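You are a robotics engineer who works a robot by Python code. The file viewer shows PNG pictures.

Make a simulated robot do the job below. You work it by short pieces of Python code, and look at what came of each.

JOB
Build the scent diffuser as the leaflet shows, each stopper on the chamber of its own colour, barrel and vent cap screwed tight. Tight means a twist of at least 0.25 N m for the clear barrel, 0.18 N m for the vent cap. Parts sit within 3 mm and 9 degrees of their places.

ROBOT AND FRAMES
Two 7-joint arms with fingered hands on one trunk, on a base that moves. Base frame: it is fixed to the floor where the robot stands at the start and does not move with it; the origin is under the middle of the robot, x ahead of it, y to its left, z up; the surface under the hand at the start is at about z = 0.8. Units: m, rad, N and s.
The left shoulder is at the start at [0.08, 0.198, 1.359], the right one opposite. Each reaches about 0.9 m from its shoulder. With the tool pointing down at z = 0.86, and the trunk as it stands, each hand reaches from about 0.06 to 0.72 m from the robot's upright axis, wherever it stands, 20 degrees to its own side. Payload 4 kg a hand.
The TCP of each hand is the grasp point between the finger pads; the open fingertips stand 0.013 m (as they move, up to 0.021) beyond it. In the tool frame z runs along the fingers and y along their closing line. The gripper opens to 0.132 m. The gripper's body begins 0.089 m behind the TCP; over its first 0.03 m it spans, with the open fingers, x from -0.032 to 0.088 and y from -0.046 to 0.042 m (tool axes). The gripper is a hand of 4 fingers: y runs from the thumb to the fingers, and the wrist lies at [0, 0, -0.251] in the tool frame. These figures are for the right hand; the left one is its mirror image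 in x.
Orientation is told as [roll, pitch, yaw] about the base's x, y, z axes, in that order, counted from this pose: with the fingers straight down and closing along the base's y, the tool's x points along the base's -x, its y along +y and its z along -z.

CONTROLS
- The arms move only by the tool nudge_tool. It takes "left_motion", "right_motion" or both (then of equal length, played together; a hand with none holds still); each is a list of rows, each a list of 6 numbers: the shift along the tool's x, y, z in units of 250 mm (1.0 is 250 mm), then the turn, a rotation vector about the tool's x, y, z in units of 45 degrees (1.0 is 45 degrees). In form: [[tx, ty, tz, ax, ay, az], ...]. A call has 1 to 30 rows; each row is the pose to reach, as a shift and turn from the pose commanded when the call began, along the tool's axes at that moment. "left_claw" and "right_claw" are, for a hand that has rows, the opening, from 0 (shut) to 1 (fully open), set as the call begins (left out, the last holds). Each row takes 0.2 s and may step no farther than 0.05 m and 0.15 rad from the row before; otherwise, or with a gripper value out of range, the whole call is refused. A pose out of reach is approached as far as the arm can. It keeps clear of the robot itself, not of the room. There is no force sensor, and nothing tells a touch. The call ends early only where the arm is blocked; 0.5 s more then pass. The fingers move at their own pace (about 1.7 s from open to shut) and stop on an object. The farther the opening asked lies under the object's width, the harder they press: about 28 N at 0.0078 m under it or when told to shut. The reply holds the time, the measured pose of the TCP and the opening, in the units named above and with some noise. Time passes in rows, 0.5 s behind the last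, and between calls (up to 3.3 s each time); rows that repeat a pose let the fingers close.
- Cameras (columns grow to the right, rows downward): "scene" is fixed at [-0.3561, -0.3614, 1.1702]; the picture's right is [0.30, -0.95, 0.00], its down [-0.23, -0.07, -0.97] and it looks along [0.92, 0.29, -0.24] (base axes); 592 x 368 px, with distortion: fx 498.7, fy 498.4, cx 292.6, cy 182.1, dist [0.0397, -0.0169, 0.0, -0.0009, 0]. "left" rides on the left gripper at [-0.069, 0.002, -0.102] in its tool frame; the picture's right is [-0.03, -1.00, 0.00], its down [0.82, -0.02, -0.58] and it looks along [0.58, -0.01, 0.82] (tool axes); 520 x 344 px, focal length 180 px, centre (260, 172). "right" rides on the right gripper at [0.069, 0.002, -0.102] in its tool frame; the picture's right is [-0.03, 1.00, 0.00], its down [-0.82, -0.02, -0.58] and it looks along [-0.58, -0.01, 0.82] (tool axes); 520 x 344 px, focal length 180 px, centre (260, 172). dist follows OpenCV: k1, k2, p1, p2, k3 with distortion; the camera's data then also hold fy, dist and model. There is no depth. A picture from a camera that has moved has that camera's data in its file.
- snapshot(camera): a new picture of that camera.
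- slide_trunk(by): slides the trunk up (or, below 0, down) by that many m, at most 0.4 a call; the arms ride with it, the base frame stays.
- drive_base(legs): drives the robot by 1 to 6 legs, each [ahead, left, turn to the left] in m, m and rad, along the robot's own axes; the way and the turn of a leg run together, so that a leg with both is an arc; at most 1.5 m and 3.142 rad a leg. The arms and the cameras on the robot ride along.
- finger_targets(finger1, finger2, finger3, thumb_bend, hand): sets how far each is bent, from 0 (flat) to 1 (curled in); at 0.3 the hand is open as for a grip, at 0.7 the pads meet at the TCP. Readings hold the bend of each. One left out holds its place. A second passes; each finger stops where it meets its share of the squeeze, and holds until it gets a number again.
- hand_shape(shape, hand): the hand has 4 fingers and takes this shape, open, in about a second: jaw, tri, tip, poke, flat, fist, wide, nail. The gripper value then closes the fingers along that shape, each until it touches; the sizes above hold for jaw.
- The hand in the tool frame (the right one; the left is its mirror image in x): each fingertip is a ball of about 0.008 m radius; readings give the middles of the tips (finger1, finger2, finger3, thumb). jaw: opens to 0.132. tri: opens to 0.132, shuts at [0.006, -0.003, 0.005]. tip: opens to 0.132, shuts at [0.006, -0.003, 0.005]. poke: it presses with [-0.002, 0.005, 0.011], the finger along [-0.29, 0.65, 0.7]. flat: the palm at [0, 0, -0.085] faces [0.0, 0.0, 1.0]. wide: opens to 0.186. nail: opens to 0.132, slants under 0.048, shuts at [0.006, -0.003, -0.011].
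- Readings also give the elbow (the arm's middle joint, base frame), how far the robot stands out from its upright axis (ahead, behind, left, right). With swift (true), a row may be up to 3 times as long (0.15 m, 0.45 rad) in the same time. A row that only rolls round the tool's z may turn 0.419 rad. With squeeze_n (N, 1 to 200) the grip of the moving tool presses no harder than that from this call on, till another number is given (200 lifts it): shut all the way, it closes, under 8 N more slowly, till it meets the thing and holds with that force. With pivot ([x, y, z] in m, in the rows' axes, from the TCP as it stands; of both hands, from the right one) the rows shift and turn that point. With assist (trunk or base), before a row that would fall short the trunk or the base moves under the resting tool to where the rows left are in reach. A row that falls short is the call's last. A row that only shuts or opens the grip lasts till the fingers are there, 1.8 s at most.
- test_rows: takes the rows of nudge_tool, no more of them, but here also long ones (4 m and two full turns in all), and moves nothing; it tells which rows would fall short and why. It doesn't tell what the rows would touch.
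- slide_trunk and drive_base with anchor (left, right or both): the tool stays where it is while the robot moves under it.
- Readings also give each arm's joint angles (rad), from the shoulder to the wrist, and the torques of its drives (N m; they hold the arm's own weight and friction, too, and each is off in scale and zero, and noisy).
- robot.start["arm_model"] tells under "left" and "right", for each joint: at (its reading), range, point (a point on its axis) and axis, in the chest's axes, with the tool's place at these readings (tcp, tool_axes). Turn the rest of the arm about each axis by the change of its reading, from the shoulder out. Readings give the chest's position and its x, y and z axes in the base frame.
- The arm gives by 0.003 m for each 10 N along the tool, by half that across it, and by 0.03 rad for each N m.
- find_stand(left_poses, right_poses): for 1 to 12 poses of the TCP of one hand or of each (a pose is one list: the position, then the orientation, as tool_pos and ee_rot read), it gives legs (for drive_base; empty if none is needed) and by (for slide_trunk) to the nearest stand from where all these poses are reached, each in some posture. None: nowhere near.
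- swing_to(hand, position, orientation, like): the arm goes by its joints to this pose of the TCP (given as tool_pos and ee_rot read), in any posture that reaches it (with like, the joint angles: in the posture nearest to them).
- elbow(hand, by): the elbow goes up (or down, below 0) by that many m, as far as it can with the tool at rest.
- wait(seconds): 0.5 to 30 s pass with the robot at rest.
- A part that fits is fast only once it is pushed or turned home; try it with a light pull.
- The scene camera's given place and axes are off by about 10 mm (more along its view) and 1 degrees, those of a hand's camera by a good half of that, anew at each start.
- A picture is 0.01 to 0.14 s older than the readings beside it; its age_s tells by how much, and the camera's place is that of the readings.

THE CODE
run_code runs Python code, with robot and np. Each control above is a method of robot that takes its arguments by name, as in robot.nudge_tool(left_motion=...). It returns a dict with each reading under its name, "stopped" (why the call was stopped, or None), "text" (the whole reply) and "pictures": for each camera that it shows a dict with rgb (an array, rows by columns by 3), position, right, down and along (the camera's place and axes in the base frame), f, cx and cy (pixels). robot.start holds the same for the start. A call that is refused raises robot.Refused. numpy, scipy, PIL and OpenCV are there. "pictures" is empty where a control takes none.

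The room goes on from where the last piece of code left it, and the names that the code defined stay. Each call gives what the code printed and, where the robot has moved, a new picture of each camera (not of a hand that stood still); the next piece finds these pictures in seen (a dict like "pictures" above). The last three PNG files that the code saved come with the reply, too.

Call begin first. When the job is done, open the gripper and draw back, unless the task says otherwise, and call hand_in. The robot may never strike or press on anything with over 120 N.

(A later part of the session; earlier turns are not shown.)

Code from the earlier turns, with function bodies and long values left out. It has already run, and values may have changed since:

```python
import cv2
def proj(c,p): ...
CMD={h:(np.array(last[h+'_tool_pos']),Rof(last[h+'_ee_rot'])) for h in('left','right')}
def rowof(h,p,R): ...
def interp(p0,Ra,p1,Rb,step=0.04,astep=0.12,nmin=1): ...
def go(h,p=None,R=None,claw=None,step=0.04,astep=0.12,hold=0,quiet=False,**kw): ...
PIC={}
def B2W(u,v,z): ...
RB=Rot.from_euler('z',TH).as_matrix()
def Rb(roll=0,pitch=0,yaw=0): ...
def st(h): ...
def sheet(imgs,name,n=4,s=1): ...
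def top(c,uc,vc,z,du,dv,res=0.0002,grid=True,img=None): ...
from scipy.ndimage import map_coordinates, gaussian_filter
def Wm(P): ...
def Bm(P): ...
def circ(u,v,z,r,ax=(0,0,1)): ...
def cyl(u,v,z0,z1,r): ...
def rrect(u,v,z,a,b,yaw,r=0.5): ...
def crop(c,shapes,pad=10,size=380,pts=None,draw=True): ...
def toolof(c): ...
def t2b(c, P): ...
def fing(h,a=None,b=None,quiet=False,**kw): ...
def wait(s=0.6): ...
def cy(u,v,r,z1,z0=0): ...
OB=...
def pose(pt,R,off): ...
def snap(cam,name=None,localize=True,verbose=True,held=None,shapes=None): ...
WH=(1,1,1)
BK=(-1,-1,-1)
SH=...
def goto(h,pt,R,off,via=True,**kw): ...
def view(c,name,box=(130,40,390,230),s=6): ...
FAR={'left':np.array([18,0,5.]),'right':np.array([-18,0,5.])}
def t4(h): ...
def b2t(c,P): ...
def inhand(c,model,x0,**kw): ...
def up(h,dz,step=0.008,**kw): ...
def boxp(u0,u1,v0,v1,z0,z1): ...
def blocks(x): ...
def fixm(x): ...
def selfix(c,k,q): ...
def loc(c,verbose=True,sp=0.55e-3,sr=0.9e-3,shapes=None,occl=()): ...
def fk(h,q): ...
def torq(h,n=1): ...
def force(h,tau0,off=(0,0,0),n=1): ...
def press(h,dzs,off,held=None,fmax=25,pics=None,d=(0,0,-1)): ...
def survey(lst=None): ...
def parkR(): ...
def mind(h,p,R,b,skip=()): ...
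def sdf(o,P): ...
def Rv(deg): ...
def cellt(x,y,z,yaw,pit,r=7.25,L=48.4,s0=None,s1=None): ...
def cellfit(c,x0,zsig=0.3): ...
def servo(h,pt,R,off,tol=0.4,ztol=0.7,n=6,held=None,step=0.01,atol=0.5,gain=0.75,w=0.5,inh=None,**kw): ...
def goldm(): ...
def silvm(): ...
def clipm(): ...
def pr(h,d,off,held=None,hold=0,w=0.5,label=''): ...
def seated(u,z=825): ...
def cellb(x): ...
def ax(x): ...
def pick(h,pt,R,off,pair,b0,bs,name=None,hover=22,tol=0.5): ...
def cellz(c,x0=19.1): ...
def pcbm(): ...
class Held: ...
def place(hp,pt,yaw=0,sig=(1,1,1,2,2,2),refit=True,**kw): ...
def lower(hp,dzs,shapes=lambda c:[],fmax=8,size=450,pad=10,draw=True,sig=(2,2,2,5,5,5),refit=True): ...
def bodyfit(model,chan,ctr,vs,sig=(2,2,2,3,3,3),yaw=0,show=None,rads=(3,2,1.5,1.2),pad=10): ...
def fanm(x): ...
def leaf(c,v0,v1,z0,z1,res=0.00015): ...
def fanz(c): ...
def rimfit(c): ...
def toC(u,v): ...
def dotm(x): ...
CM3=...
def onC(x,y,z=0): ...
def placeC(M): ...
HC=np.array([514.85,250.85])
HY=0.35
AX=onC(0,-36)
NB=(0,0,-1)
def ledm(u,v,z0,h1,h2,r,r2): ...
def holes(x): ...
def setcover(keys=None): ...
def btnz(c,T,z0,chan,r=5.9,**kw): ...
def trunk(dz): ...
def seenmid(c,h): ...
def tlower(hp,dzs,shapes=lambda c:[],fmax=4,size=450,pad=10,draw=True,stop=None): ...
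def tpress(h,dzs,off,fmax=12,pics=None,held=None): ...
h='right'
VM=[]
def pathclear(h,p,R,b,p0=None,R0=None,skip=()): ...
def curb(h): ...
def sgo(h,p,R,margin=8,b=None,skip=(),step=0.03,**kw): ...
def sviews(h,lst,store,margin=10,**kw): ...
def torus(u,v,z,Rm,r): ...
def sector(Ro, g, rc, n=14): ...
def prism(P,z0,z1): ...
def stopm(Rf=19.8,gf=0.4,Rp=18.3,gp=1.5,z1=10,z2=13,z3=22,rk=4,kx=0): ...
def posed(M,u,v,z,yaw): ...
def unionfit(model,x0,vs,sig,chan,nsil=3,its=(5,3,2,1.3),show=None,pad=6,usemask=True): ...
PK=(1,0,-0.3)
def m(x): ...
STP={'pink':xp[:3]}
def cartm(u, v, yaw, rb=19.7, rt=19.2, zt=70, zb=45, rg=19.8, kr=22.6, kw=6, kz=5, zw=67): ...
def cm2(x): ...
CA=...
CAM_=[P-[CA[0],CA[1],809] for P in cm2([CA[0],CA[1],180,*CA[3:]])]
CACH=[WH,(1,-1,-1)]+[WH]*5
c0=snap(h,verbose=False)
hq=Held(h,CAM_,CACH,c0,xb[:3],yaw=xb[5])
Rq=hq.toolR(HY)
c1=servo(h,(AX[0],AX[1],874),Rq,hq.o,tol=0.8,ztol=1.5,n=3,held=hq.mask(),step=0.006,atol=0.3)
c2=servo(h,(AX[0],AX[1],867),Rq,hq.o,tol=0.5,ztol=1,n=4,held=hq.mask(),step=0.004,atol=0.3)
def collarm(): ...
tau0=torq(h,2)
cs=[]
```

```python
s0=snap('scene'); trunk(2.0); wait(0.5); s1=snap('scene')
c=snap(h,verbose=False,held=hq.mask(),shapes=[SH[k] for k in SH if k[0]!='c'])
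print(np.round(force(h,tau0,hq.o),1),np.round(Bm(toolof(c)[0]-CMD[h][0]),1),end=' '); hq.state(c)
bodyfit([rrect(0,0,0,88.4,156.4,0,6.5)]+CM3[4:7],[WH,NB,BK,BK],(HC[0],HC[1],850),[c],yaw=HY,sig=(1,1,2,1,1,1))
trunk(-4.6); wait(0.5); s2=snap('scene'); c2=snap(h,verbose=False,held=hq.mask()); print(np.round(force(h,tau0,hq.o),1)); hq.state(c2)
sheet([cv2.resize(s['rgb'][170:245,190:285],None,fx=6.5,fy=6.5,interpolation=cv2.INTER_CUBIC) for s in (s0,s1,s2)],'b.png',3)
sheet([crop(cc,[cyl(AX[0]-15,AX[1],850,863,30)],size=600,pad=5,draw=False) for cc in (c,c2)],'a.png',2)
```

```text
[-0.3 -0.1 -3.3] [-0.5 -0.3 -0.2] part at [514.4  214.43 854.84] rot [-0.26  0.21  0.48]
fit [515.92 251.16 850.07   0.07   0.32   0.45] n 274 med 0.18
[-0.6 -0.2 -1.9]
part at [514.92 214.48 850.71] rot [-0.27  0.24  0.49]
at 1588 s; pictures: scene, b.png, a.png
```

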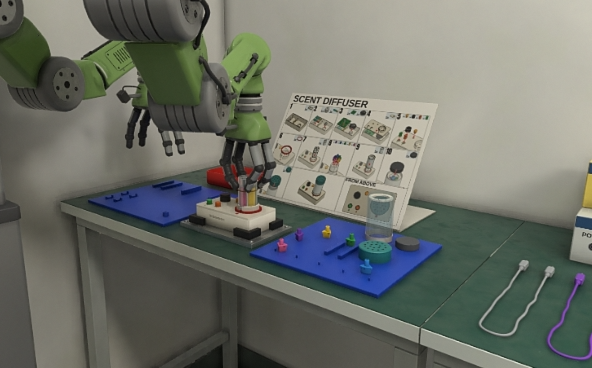

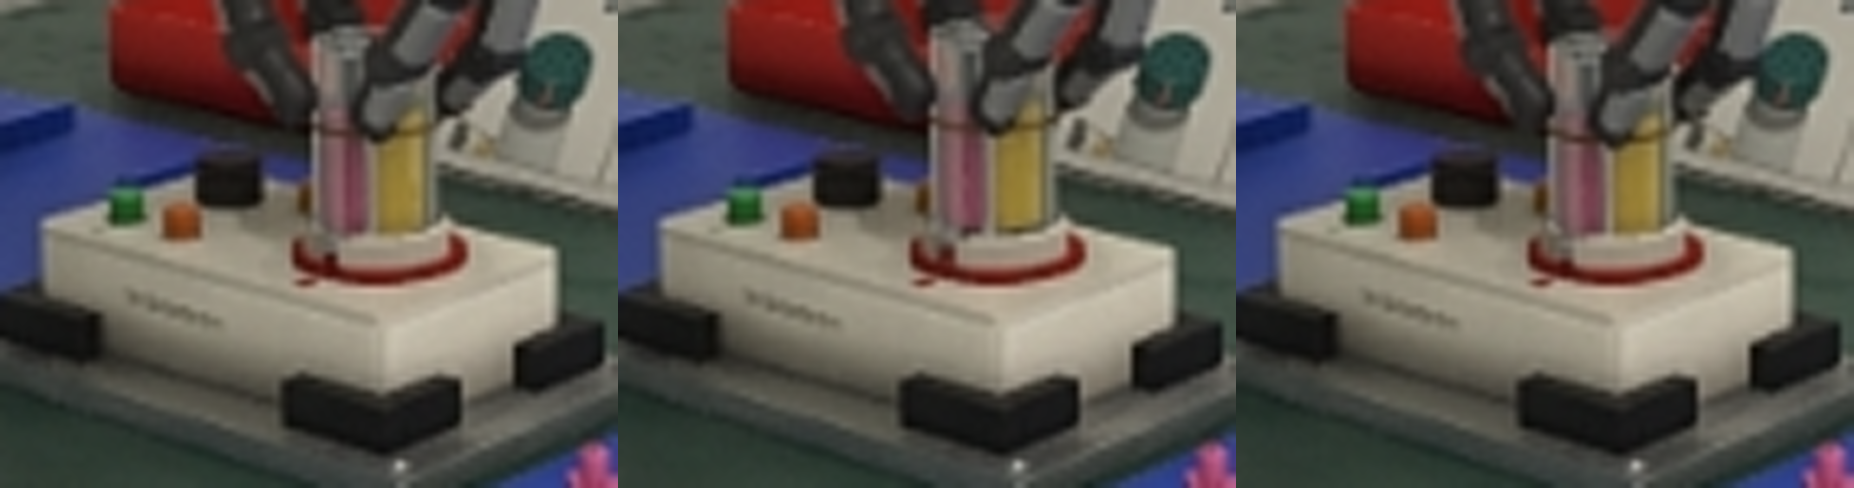

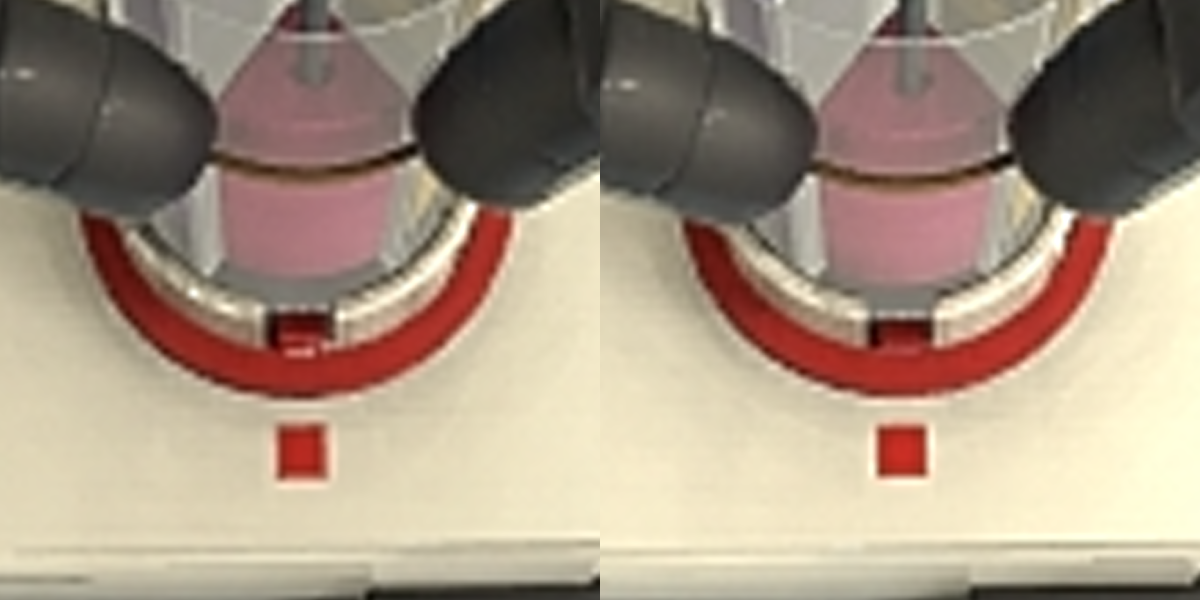

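```python
go(h,claw=10/132,hold=1,quiet=True,squeeze_n=20); wait(0.6); t4(h)
c,tot=tpress(h,[2,2,2,2,2],hq.o,fmax=20,held=hq.mask())
trunk(tot-0.5); wait(0.5)
go(h,claw=46/132,hold=1,quiet=True,squeeze_n=12); wait(0.5); t4(h)
trunk(12); up(h,35,0.008); go(h,claw=1.0,hold=1,quiet=True)
OB['cart']=cy(AX[0],AX[1],20,921)
for k in list(SH):
    if k[:2]=='cg': SH.pop(k)
fing(h,0.0,0.0,quiet=True); wait(1)
VC=[]; sviews(h,[((0.56,0.215,0.93),(0,0,0)),((0.515,0.215,0.91),(0,0,0)),((0.50,0.215,0.90),(0,-30,0)),((0.515,0.215,0.915),(0,0,90)),((0.515,0.25,0.93),(0,0,90)),((0.515,0.215,0.915),(0,0,-80))],VC,verbose=True)
xb=bodyfit(CAM_[:1]+CAM_[2:],CACH[:1]+CACH[2:],(AX[0],AX[1],850),VC,yaw=HY,show='a.png',sig=(1,1,2,1,1,3))
xb=bodyfit(CAM_[2:],CACH[2:],(AX[0],AX[1],850),VC,yaw=HY,sig=(1,1,2,0.1,0.1,3))
```

```text
[0.66, 0.65, 0.66, 0.65] [[17.8, 16.4, 3.8], [-17.9, 17.0, 3.8], [-18.7, -15.5, 3.8], [18.0, -15.1, 3.9]] gaps near 15.5 far 16.5
dz 2 pt [515.2 214.8 849.9] defl [ 0.2 -0.1  1.5] F [1. 1. 2.] tips [[15.0, 4.0], [16.0, 4.0], [-16.0, 4.0], [-12.0, 3.0]]
dz 4 pt [515.2 214.9 849.5] defl [0.  0.1 3.1] F [1. 1. 5.] tips [[15.0, 4.0], [16.0, 4.0], [-16.0, 4.0], [-13.0, 4.0]]
dz 6 pt [515.1 215.1 849.2] defl [-0.2  0.2  4.7] F [-1. -1. 11.] tips [[15.0, 4.0], [16.0, 4.0], [-16.0, 4.0], [-12.0, 3.0]]
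dz 8 pt [515.7 215.3 848.9] defl [0.3 0.4 6.5] F [-1. -1. 13.] tips [[15.0, 3.0], [16.0, 4.0], [-16.0, 4.0], [-12.0, 3.0]]
dz 10 pt [516.3 215.6 848.6] defl [0.8 0.7 8.1] F [-2. -2. 18.] tips [[15.0, 3.0], [15.0, 4.0], [-16.0, 4.0], [-12.0, 3.0]]
    [0.56, 0.56, 0.56, 0.56] [[18.8, 32.2, 4.6], [-18.7, 30.9, 6.0], [-17.5, -31.3, 4.4], [18.0, -31.4, 4.6]] gaps near 47.6 far 46.2
loc right pts 166 / 197 edges 850 / 919 shift [ 1.2 -0.1 -0.6] [-0.5  0.4 -0.6]
loc right pts 151 / 181 edges 611 / 768 shift [-0.1  0.  -0.6] [-0.   0.2 -0.8]
loc right pts 330 / 387 edges 720 / 896 shift [ 0.5 -0.7 -0.4] [-1.6  0.4 -0.8]
loc right pts 10 / 14 edges 760 / 799 shift [-0.3  0.8 -0.2] [-0.3 -0.1  0.1]
loc right pts 17 / 19 edges 791 / 855 shift [ 0.6 -0.1  0.6] [-0.1 -0.8  0.1]
loc right pts 29 / 34 edges 585 / 606 shift [-0.4 -0.4 -0.1] [ 0.3 -0.2 -0.4]
fit [514.96 214.76 851.38   0.25  -0.21  -0.3 ] n 1001 med 0.31
fit [514.58 214.35 851.24   0.01  -0.02  -0.27] n 407 med 0.27
at 1622 s; pictures: scene, right, left, a.png
```

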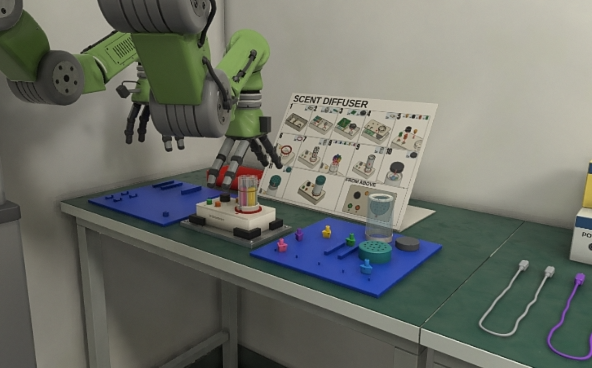

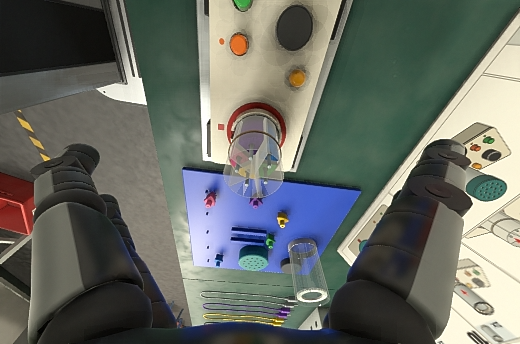

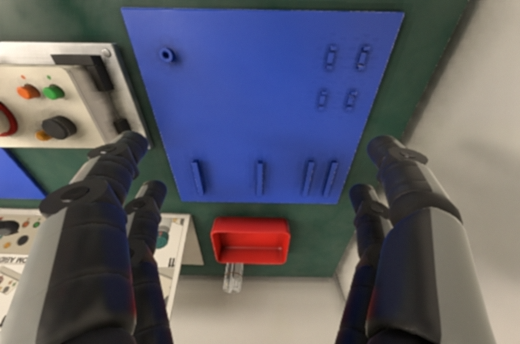

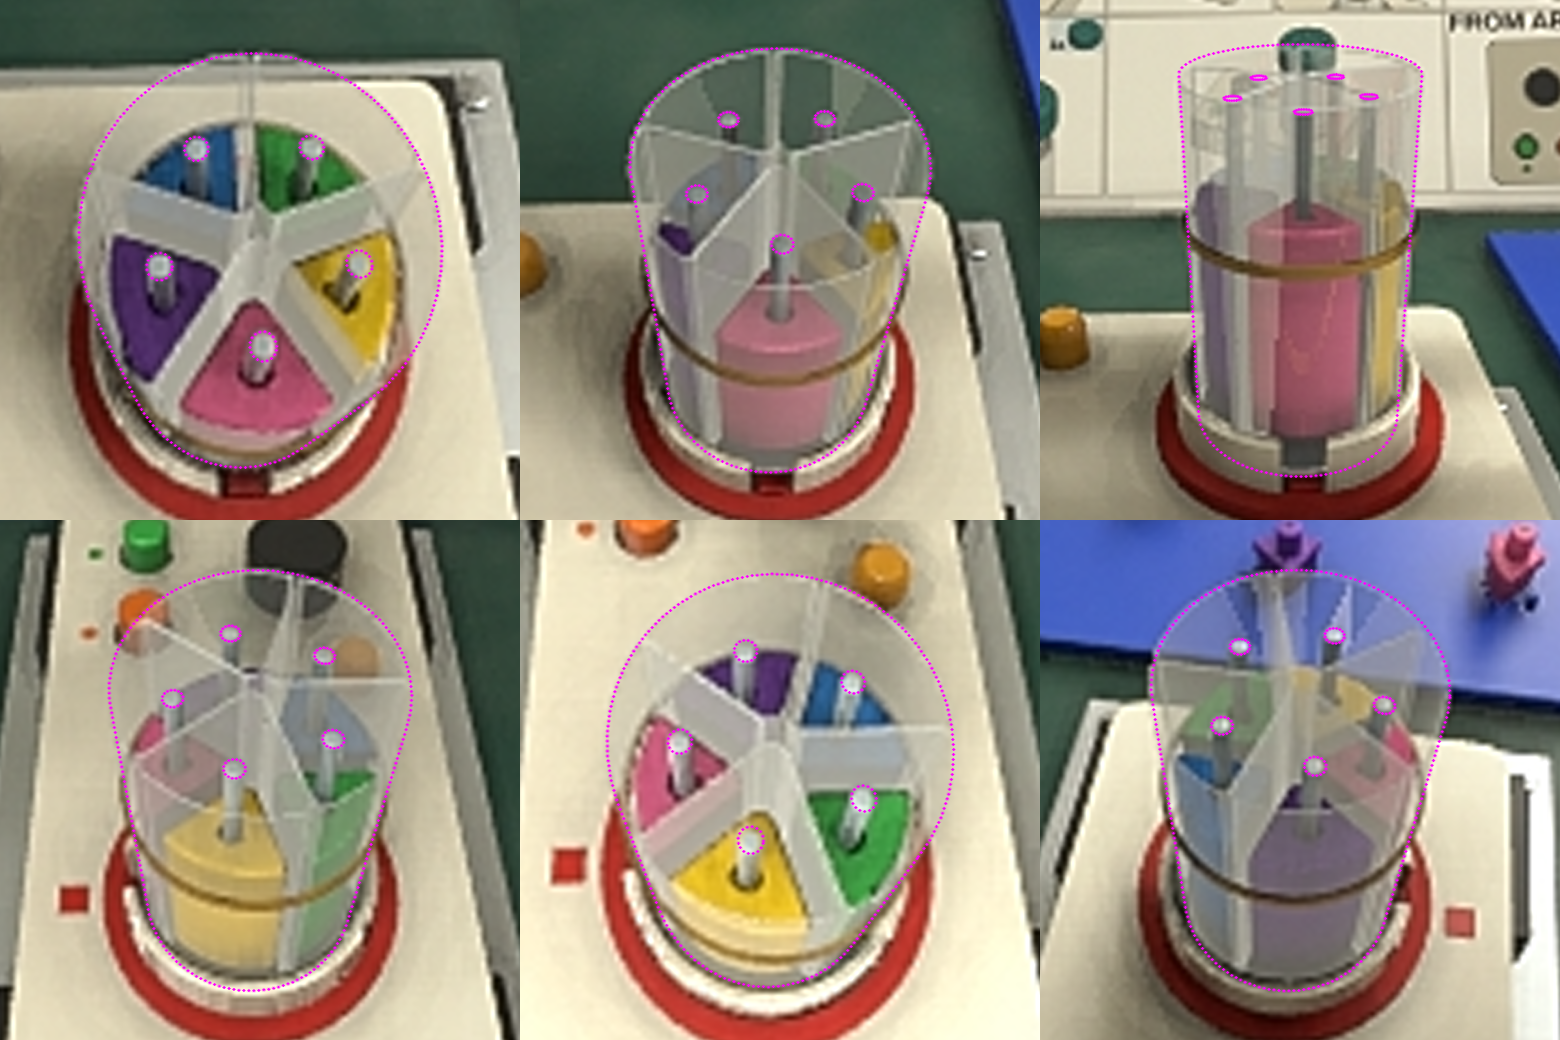

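```python
sviews(h,[((0.515,0.215,0.94),(0,0,0)),((0.509,0.219,0.893),(0,-50,0))],VC,verbose=True)
def band(c,u,v,z0):
    # near half of the band: dark line height
    out=[]
    for zz in np.arange(z0+41,z0+50,0.1):
        a=np.radians(np.linspace(130,230,60)); P=np.c_[u+20*np.cos(a),v+20*np.sin(a),np.full(60,zz)]; q=proj(c,Wm(P))
        out.append((map_coordinates(c['rgb'][...,2].astype(float),[q[:,1],q[:,0]],order=1).mean(),zz-z0))
    o=np.array(out); w=np.maximum(np.percentile(o[:,0],35)-o[:,0],0); return round((w*o[:,1]).sum()/w.sum(),2)
print('mat',[band(VM[i],CA[0],CA[1],809) for i in (2,3,4)],band(c0,516.4,36.2,809))
print('collar',[band(VC[i],514.9,214.7,850) for i in (1,2,7)])
sheet([crop(VM[4],[cyl(CA[0],CA[1],809,880,22),circ(CA[0],CA[1],854,20)],size=900,pad=4),crop(VC[-1],[cyl(514.9,214.7,850,921,22),circ(514.9,214.7,895,20)],size=900,pad=4)],'a.png',2)
```

```text
loc right pts 251 / 284 edges 652 / 763 shift [ 0.6  0.1 -0.8] [-0.4  1.1  0.5]
loc right pts 195 / 238 edges 432 / 489 shift [-0.3 -0.4 -0.8] [-1.5  0.9 -0.7]
mat [np.float64(44.31), np.float64(43.86), np.float64(44.5)] 46.46
collar [np.float64(44.97), np.float64(45.13), np.float64(45.04)]
at 1628 s; pictures: scene, right, a.png
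```

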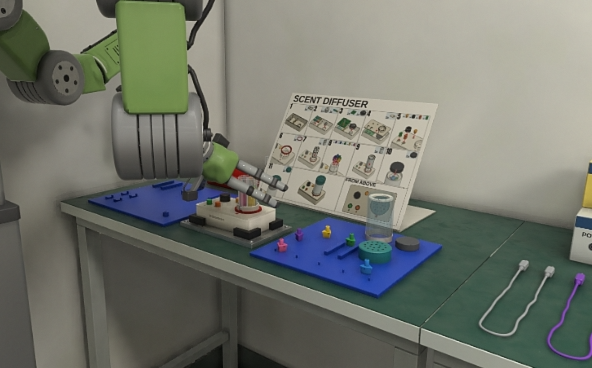

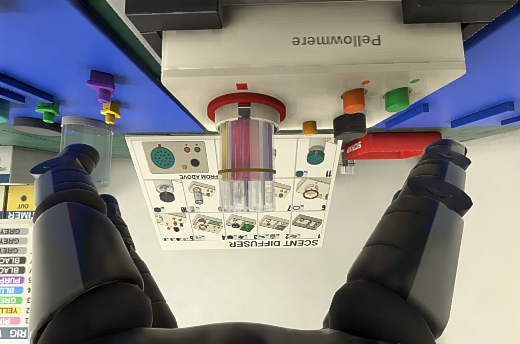

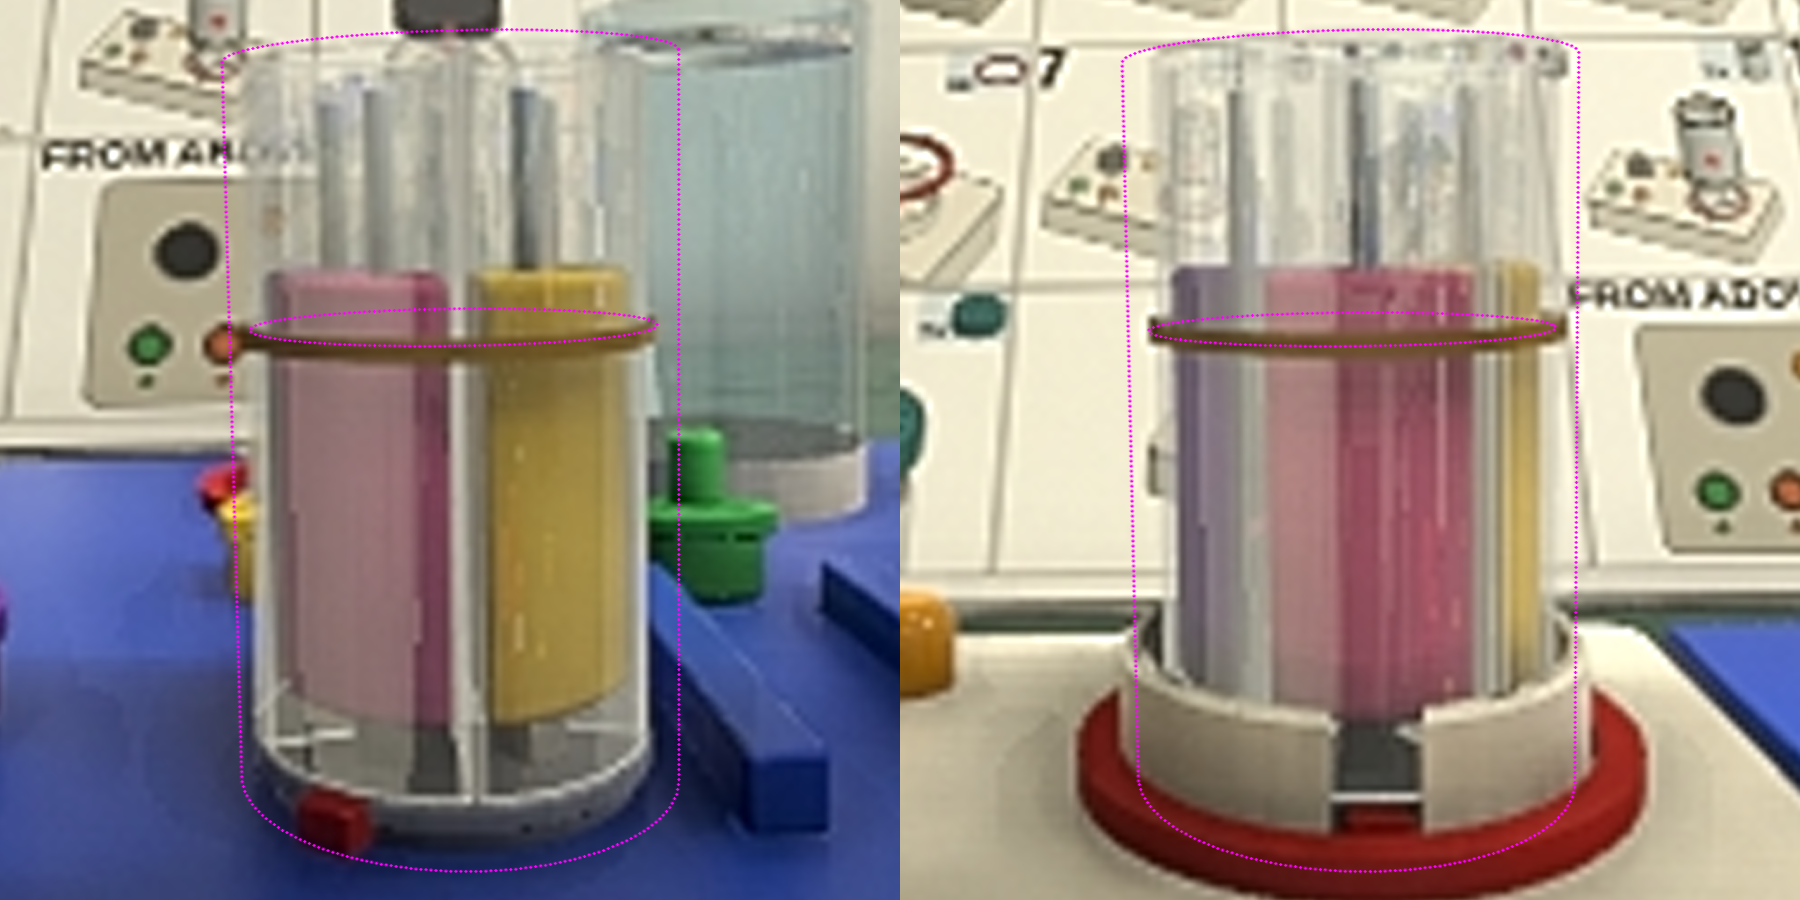

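```python
sgo(h,B2W(0.50,0.215,0.96),Rb(0,-20,0)); sgo(h,B2W(0.515,0.17,0.97),Rb(0,0,0))
def sector(Ro,g,rc,ra=None,n=14):
    ha=np.radians(36); ra=ra or rc; gi=g+rc; Ri=Ro-rc; a=ha-np.arcsin(gi/Ri); t=np.linspace(0,2*np.pi,16,endpoint=False); E=np.c_[np.cos(t),np.sin(t)]
    core=np.array([(Ri*np.cos(t),Ri*np.sin(t)) for t in np.linspace(-a,a,n)])
    return np.vstack([(core[:,None]+rc*E[None]).reshape(-1,2),np.array([(g+ra)/np.sin(ha),0])+ra*E])-[11.5,0]
def stopm(Rf=19.3,gf=0.4,Rp=18.2,gp=1.2,z1=9.5,z2=13,z3=23,raf=1.6,rap=1.6):
    return [prism(sector(Rf,gf,0.8,raf),z1+0.2,z2-0.3),prism(sector(Rp,gp,1.0,rap),0.5,z1),np.vstack([cyl(0,0,z2,z3-0.8,4),circ(0,0,z3,3.2)]),circ(0,0,z3,1.6)]
def m(x): return posed(stopm(*x[3:]),x[0],x[1],809,x[2])
xp=unionfit(m,[*STP['pink'],19.3,0.4,18.2,1.2,9.8,13,23,1.6,1.6],VM[0:4]+[c0],[1,1,3,1,0.5,1,0.5,0.2,0.5,0.5,1,1],[PK,PK,PK,BK],show='a.png',its=(2,1.5,1.2))
SM=stopm(*xp[3:]); STP['pink']=xp[:3]
TH_={'pink':180,'yellow':252,'sgreen':324,'blue':36,'purple':108}
off=FAR[h]
for k,x in STP.items():
    for dy in (0,180):
        yp=(x[2]-90+dy+100)%360-100; yq=(TH_[k]-90+dy+100)%360-100
        print(k,round(yp),round(yq),mind(h,*pose((x[0],x[1],829.3),Rb(0,0,yp),off),[0,0.65,0.65,0],skip=(k,k+'k','mat')))
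def reach(h,lst):
    p0,R0_=CMD[h]; rows=[]; a,r=p0,R0_
    for p,R in lst: rows+=interp(a,r,p,R,0.08,0.3); a,r=p,R
    t=robot.test_rows(**{h+'_motion':[rowof(h,a,b) for a,b in rows]})['text']; return t[:200]
print(reach(h,[pose((515,226,960),Rb(0,0,y),off) for y in (90,170)]))
```

```text
fit [462.92  82.88  10.77  19.38   0.39  18.11   1.22   9.67  12.49  22.76   2.13   2.56] n 368 med 0.19
pink -79 90 (22.4, 'fixR', 'f1d')
pink 101 -90 (10.2, 'yellowk', 'thd')
purple 190 18 (-10.7, 'cov', 'thd')
purple 10 198 (-10.7, 'cov', 'f1d')
yellow -15 162 (5.6, 'cov', 'f1d')
yellow 165 -18 (6.9, 'barrel', 'f1p')
sgreen 93 234 (-26.1, 'barrel', 'thm')
sgreen -87 54 (-1.9, 'barrel', 'f2p')
blue 106 -54 (9.0, 'cap', 'f3m')
blue -74 126 (9.0, 'cap', 'f2m')
every row is in reach
right fingertips at the last pose, as now bent (base frame): [[0.54, -0.063, 0.98], [0.509, -0.044, 0.978], [0.61, 0.138, 0.978], [0.639, 0.116, 0.976]]
at 1630 s; pictures: scene, right, a.png
```

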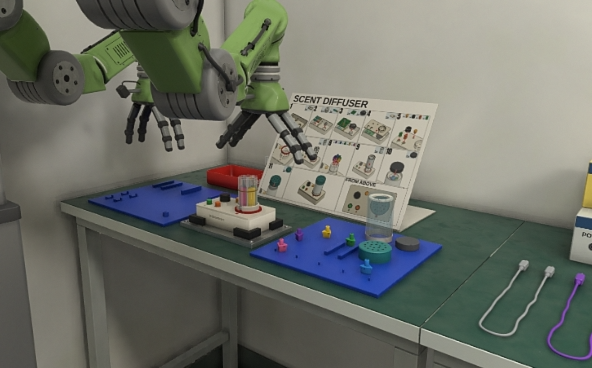

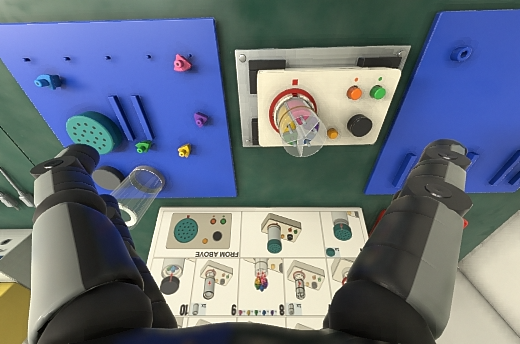

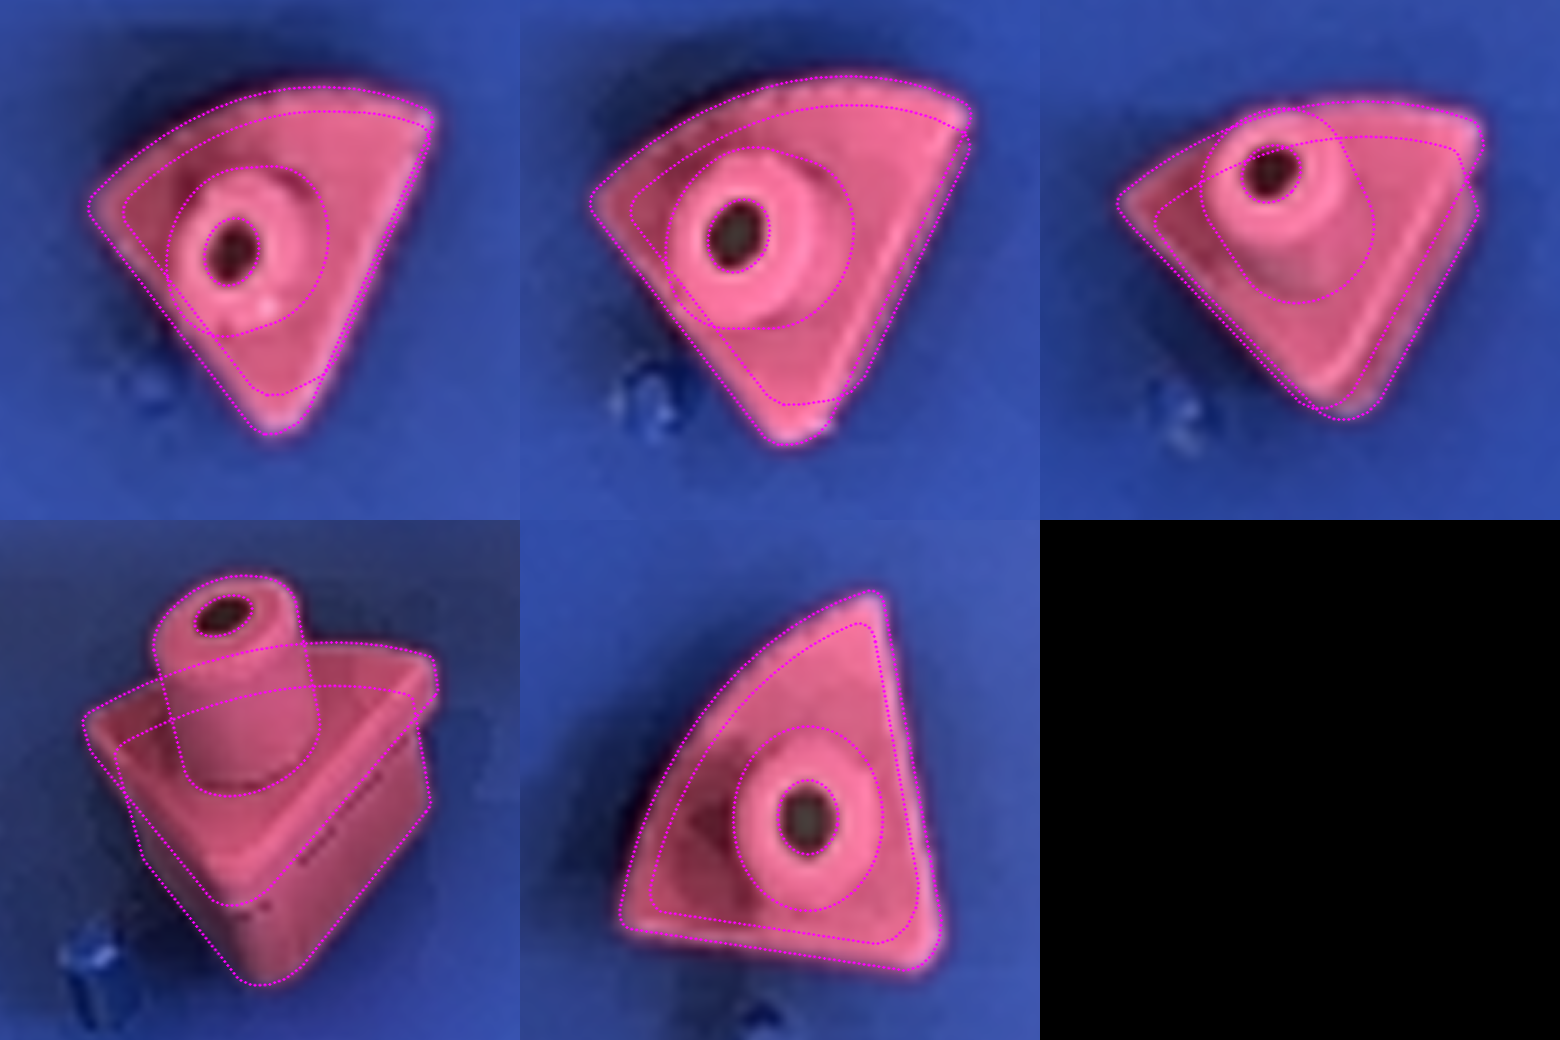

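```python
import inspect
print(list(PIC.keys()))
for P in SM: print(np.round(P.min(0),1),np.round(P.max(0),1))
import glob,os
print(sorted(glob.glob('*.png'),key=os.path.getmtime), os.getcwd())
```

```text
['a1', 's0', 'r0', 'l1', 'a2', 'a3', 'f1', 'f2', 'f3', 'f4', 'h0', 'fp1l', 'fp1', 'fp2', 'fp3', 'm_pre', 'm_grip', 'pre', 'c_grip', 'p_grip', 'f_grip', 'g_grip', 'o_grip']
[ -9.3 -10.7   9.9] [ 7.9 10.7 12.2]
[-7.6 -9.2  0.5] [6.6 9.2 9.7]
[-4.  -4.  12.5] [ 4.   4.  22.8]
[-1.6 -1.6 22.8] [ 1.6  1.6 22.8]
['c.png', 'b.png', 'a.png'] /workdir/runs/start0
at 1630 s; pictures: none, as the robot has not moved
```

```python
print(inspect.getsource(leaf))
for k in ['a1','s0','r0','l1','a2','a3','f1','f2','f3','f4']:
    c=PIC[k]; print(k,c['rgb'].shape,np.round(Bm(c['position'])),np.round(RB.T@c['along'],2))
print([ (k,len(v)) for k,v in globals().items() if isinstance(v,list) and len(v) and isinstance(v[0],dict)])
sheet([cv2.resize(PIC[k]['rgb'],(520,344)) for k in ['a1','l1','a2','a3','f1','f2','f3','f4','s0']],'a.png',3)
```

```text
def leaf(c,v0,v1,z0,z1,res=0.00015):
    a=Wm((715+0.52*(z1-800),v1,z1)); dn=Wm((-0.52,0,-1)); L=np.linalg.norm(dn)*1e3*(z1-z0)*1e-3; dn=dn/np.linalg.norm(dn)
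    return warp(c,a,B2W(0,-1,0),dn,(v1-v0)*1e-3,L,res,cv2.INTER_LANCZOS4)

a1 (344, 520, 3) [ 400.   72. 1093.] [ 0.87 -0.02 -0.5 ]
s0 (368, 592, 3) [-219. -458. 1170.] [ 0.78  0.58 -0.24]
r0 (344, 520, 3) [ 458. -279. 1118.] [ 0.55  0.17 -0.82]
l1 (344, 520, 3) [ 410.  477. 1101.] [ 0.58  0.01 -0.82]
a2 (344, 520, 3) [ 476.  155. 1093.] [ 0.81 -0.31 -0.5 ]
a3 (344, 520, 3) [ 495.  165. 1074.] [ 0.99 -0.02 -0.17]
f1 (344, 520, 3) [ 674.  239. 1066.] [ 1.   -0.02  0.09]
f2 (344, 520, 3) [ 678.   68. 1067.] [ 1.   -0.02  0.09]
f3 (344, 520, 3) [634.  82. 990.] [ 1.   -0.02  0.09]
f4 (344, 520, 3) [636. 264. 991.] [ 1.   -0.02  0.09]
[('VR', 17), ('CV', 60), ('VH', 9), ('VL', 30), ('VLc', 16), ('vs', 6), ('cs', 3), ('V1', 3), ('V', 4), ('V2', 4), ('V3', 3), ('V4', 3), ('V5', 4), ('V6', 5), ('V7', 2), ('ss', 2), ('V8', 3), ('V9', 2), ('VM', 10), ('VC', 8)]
at 1630 s; pictures: a.png
```

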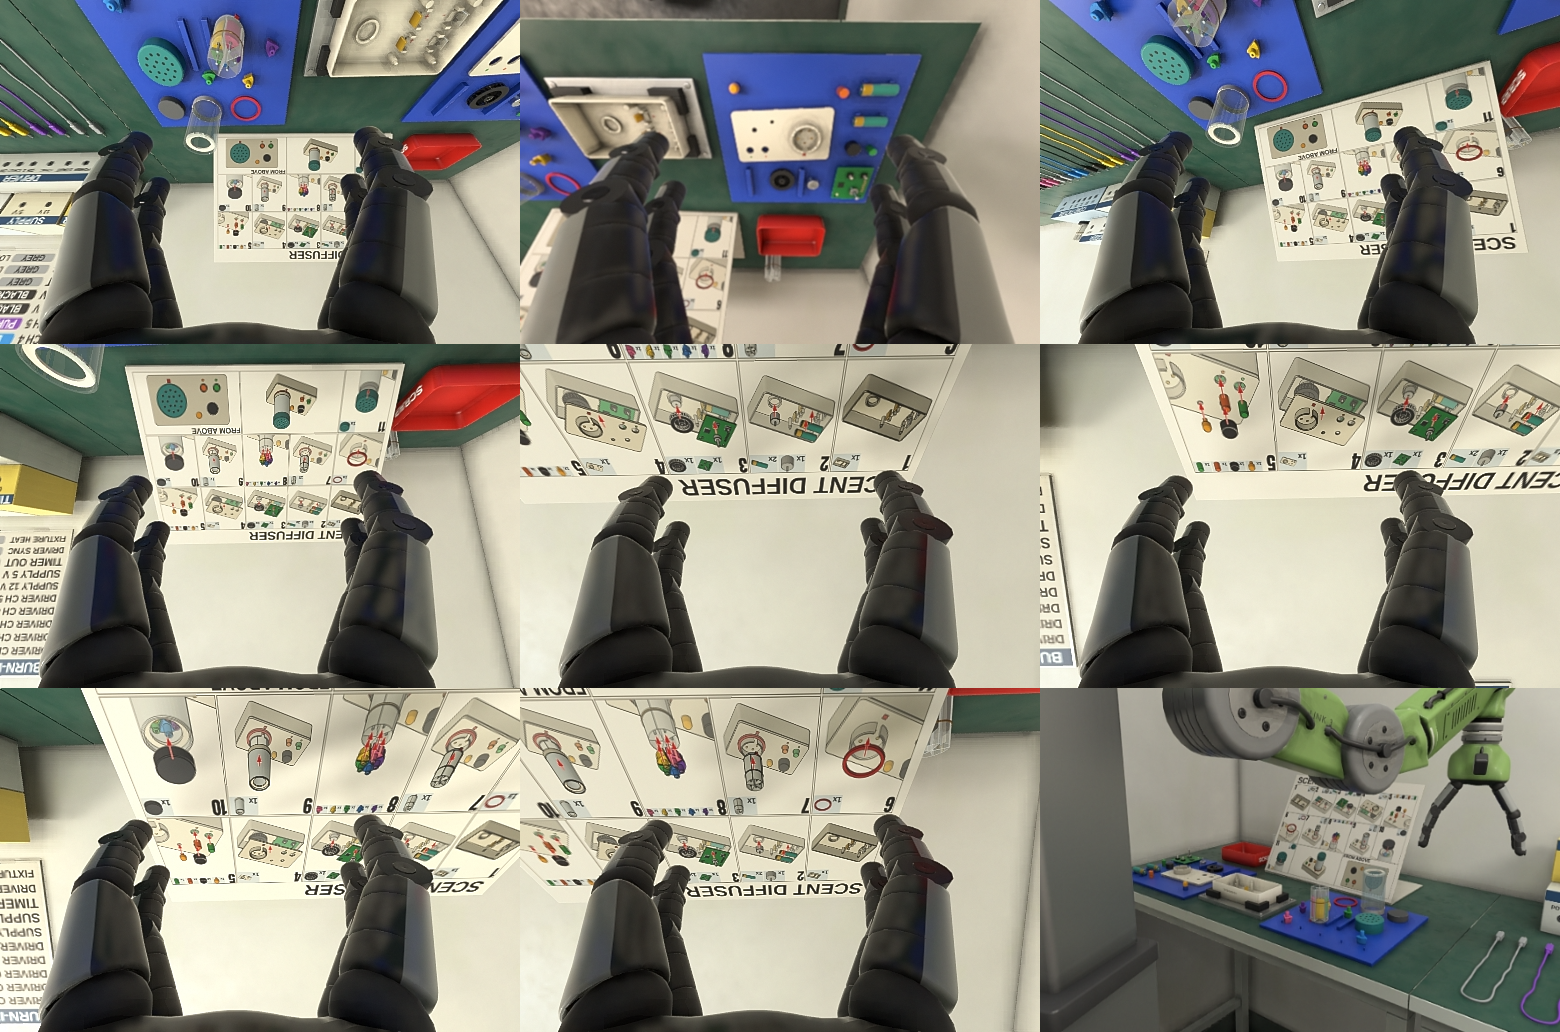

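```python
view(PIC['f3'],'a.png',box=(100,0,440,140),s=5)
view(PIC['a3'],'b.png',box=(130,15,410,150),s=6)
def cartshape(u=514.8,v=214.6,yaw=-0.3,z=851.3): return posed(CAM_,u,v,z,yaw)
for P in CAM_: print(np.round(P.min(0),1),np.round(P.max(0),1))
sheet([crop(c,[cyl(514.8,214.6,880,925,20)],draw=False,size=400,pad=4) for c in VC],'c.png',4)
```

```text
[-19.6 -19.6   3. ] [19.6 19.6 70.6]
[-22.8  -2.6   0.3] [-19.1   2.6   3.5]
[-12.9  -1.4  67. ] [-10.1   1.4  67. ]
[ -5.  -12.4  67. ] [-2.2 -9.6 67. ]
[ 7.9 -8.2 67. ] [10.7 -5.4 67. ]
[ 7.9  5.4 67. ] [10.7  8.2 67. ]
[-5.   9.6 67. ] [-2.2 12.4 67. ]
at 1630 s; pictures: a.png, b.png, c.png
```

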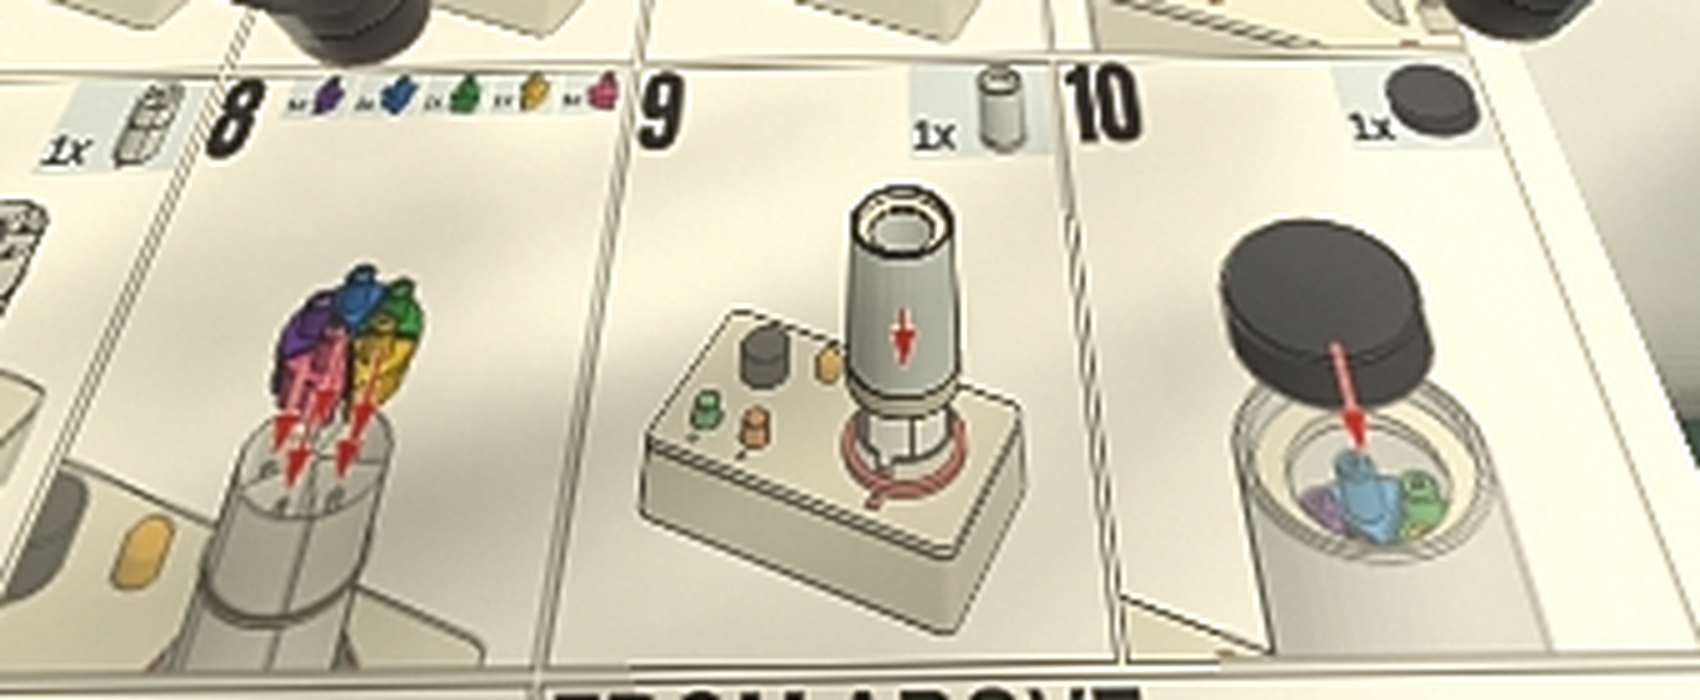

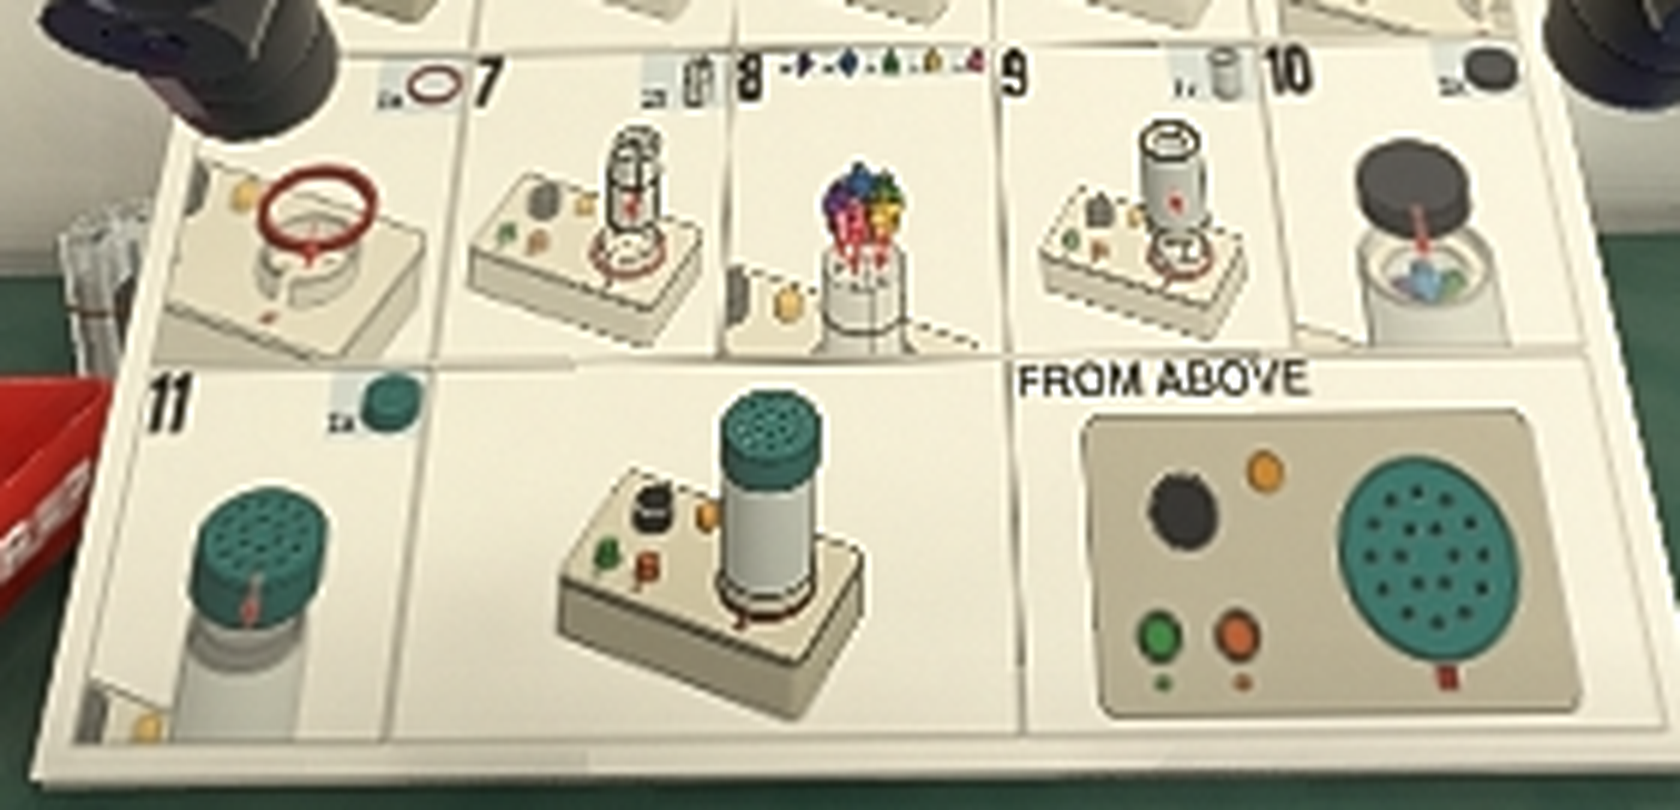

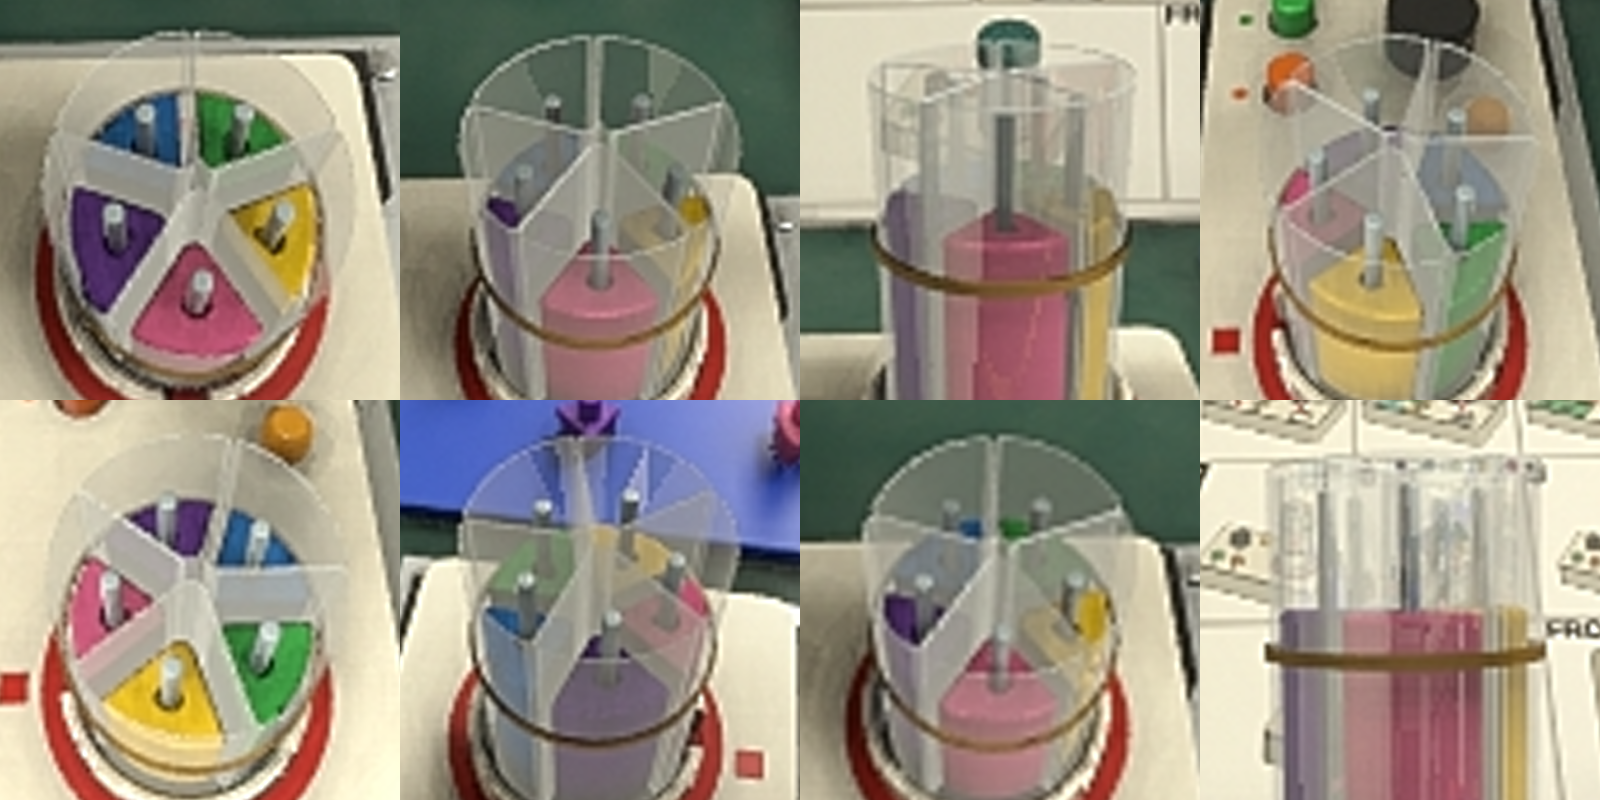

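```python
ims=[top(c,0.5148,0.2146,0.9215,0.046,0.046,0.0001) for c in VC if abs((RB.T@c['along'])[2])>0.5]
for im in ims:
    cv2.circle(im,(230,230),196,(255,0,255),1)
    for a in np.radians(72*np.arange(5)-0.3): cv2.line(im,(230,230),(int(230-196*np.sin(a)),int(230-196*np.cos(a))),(255,0,255),1)
sheet(ims,'a.png',3)
for c in VC: print(np.round(Bm(c['position'])),np.round(RB.T@c['along'],2))
```

```text
[ 488.  221. 1030.] [ 0.58 -0.01 -0.82]
[ 444.  220. 1011.] [ 0.58 -0.01 -0.81]
[387. 221. 953.] [ 0.91 -0.01 -0.42]
[ 508.  146. 1016.] [ 0.01  0.58 -0.82]
[ 508.  179. 1031.] [ 0.01  0.58 -0.82]
[ 509.  285. 1016.] [ 0.09 -0.58 -0.81]
[ 444.  222. 1042.] [ 0.58 -0.01 -0.82]
[385. 225. 906.] [ 1.   -0.01 -0.08]
at 1630 s; pictures: a.png
```

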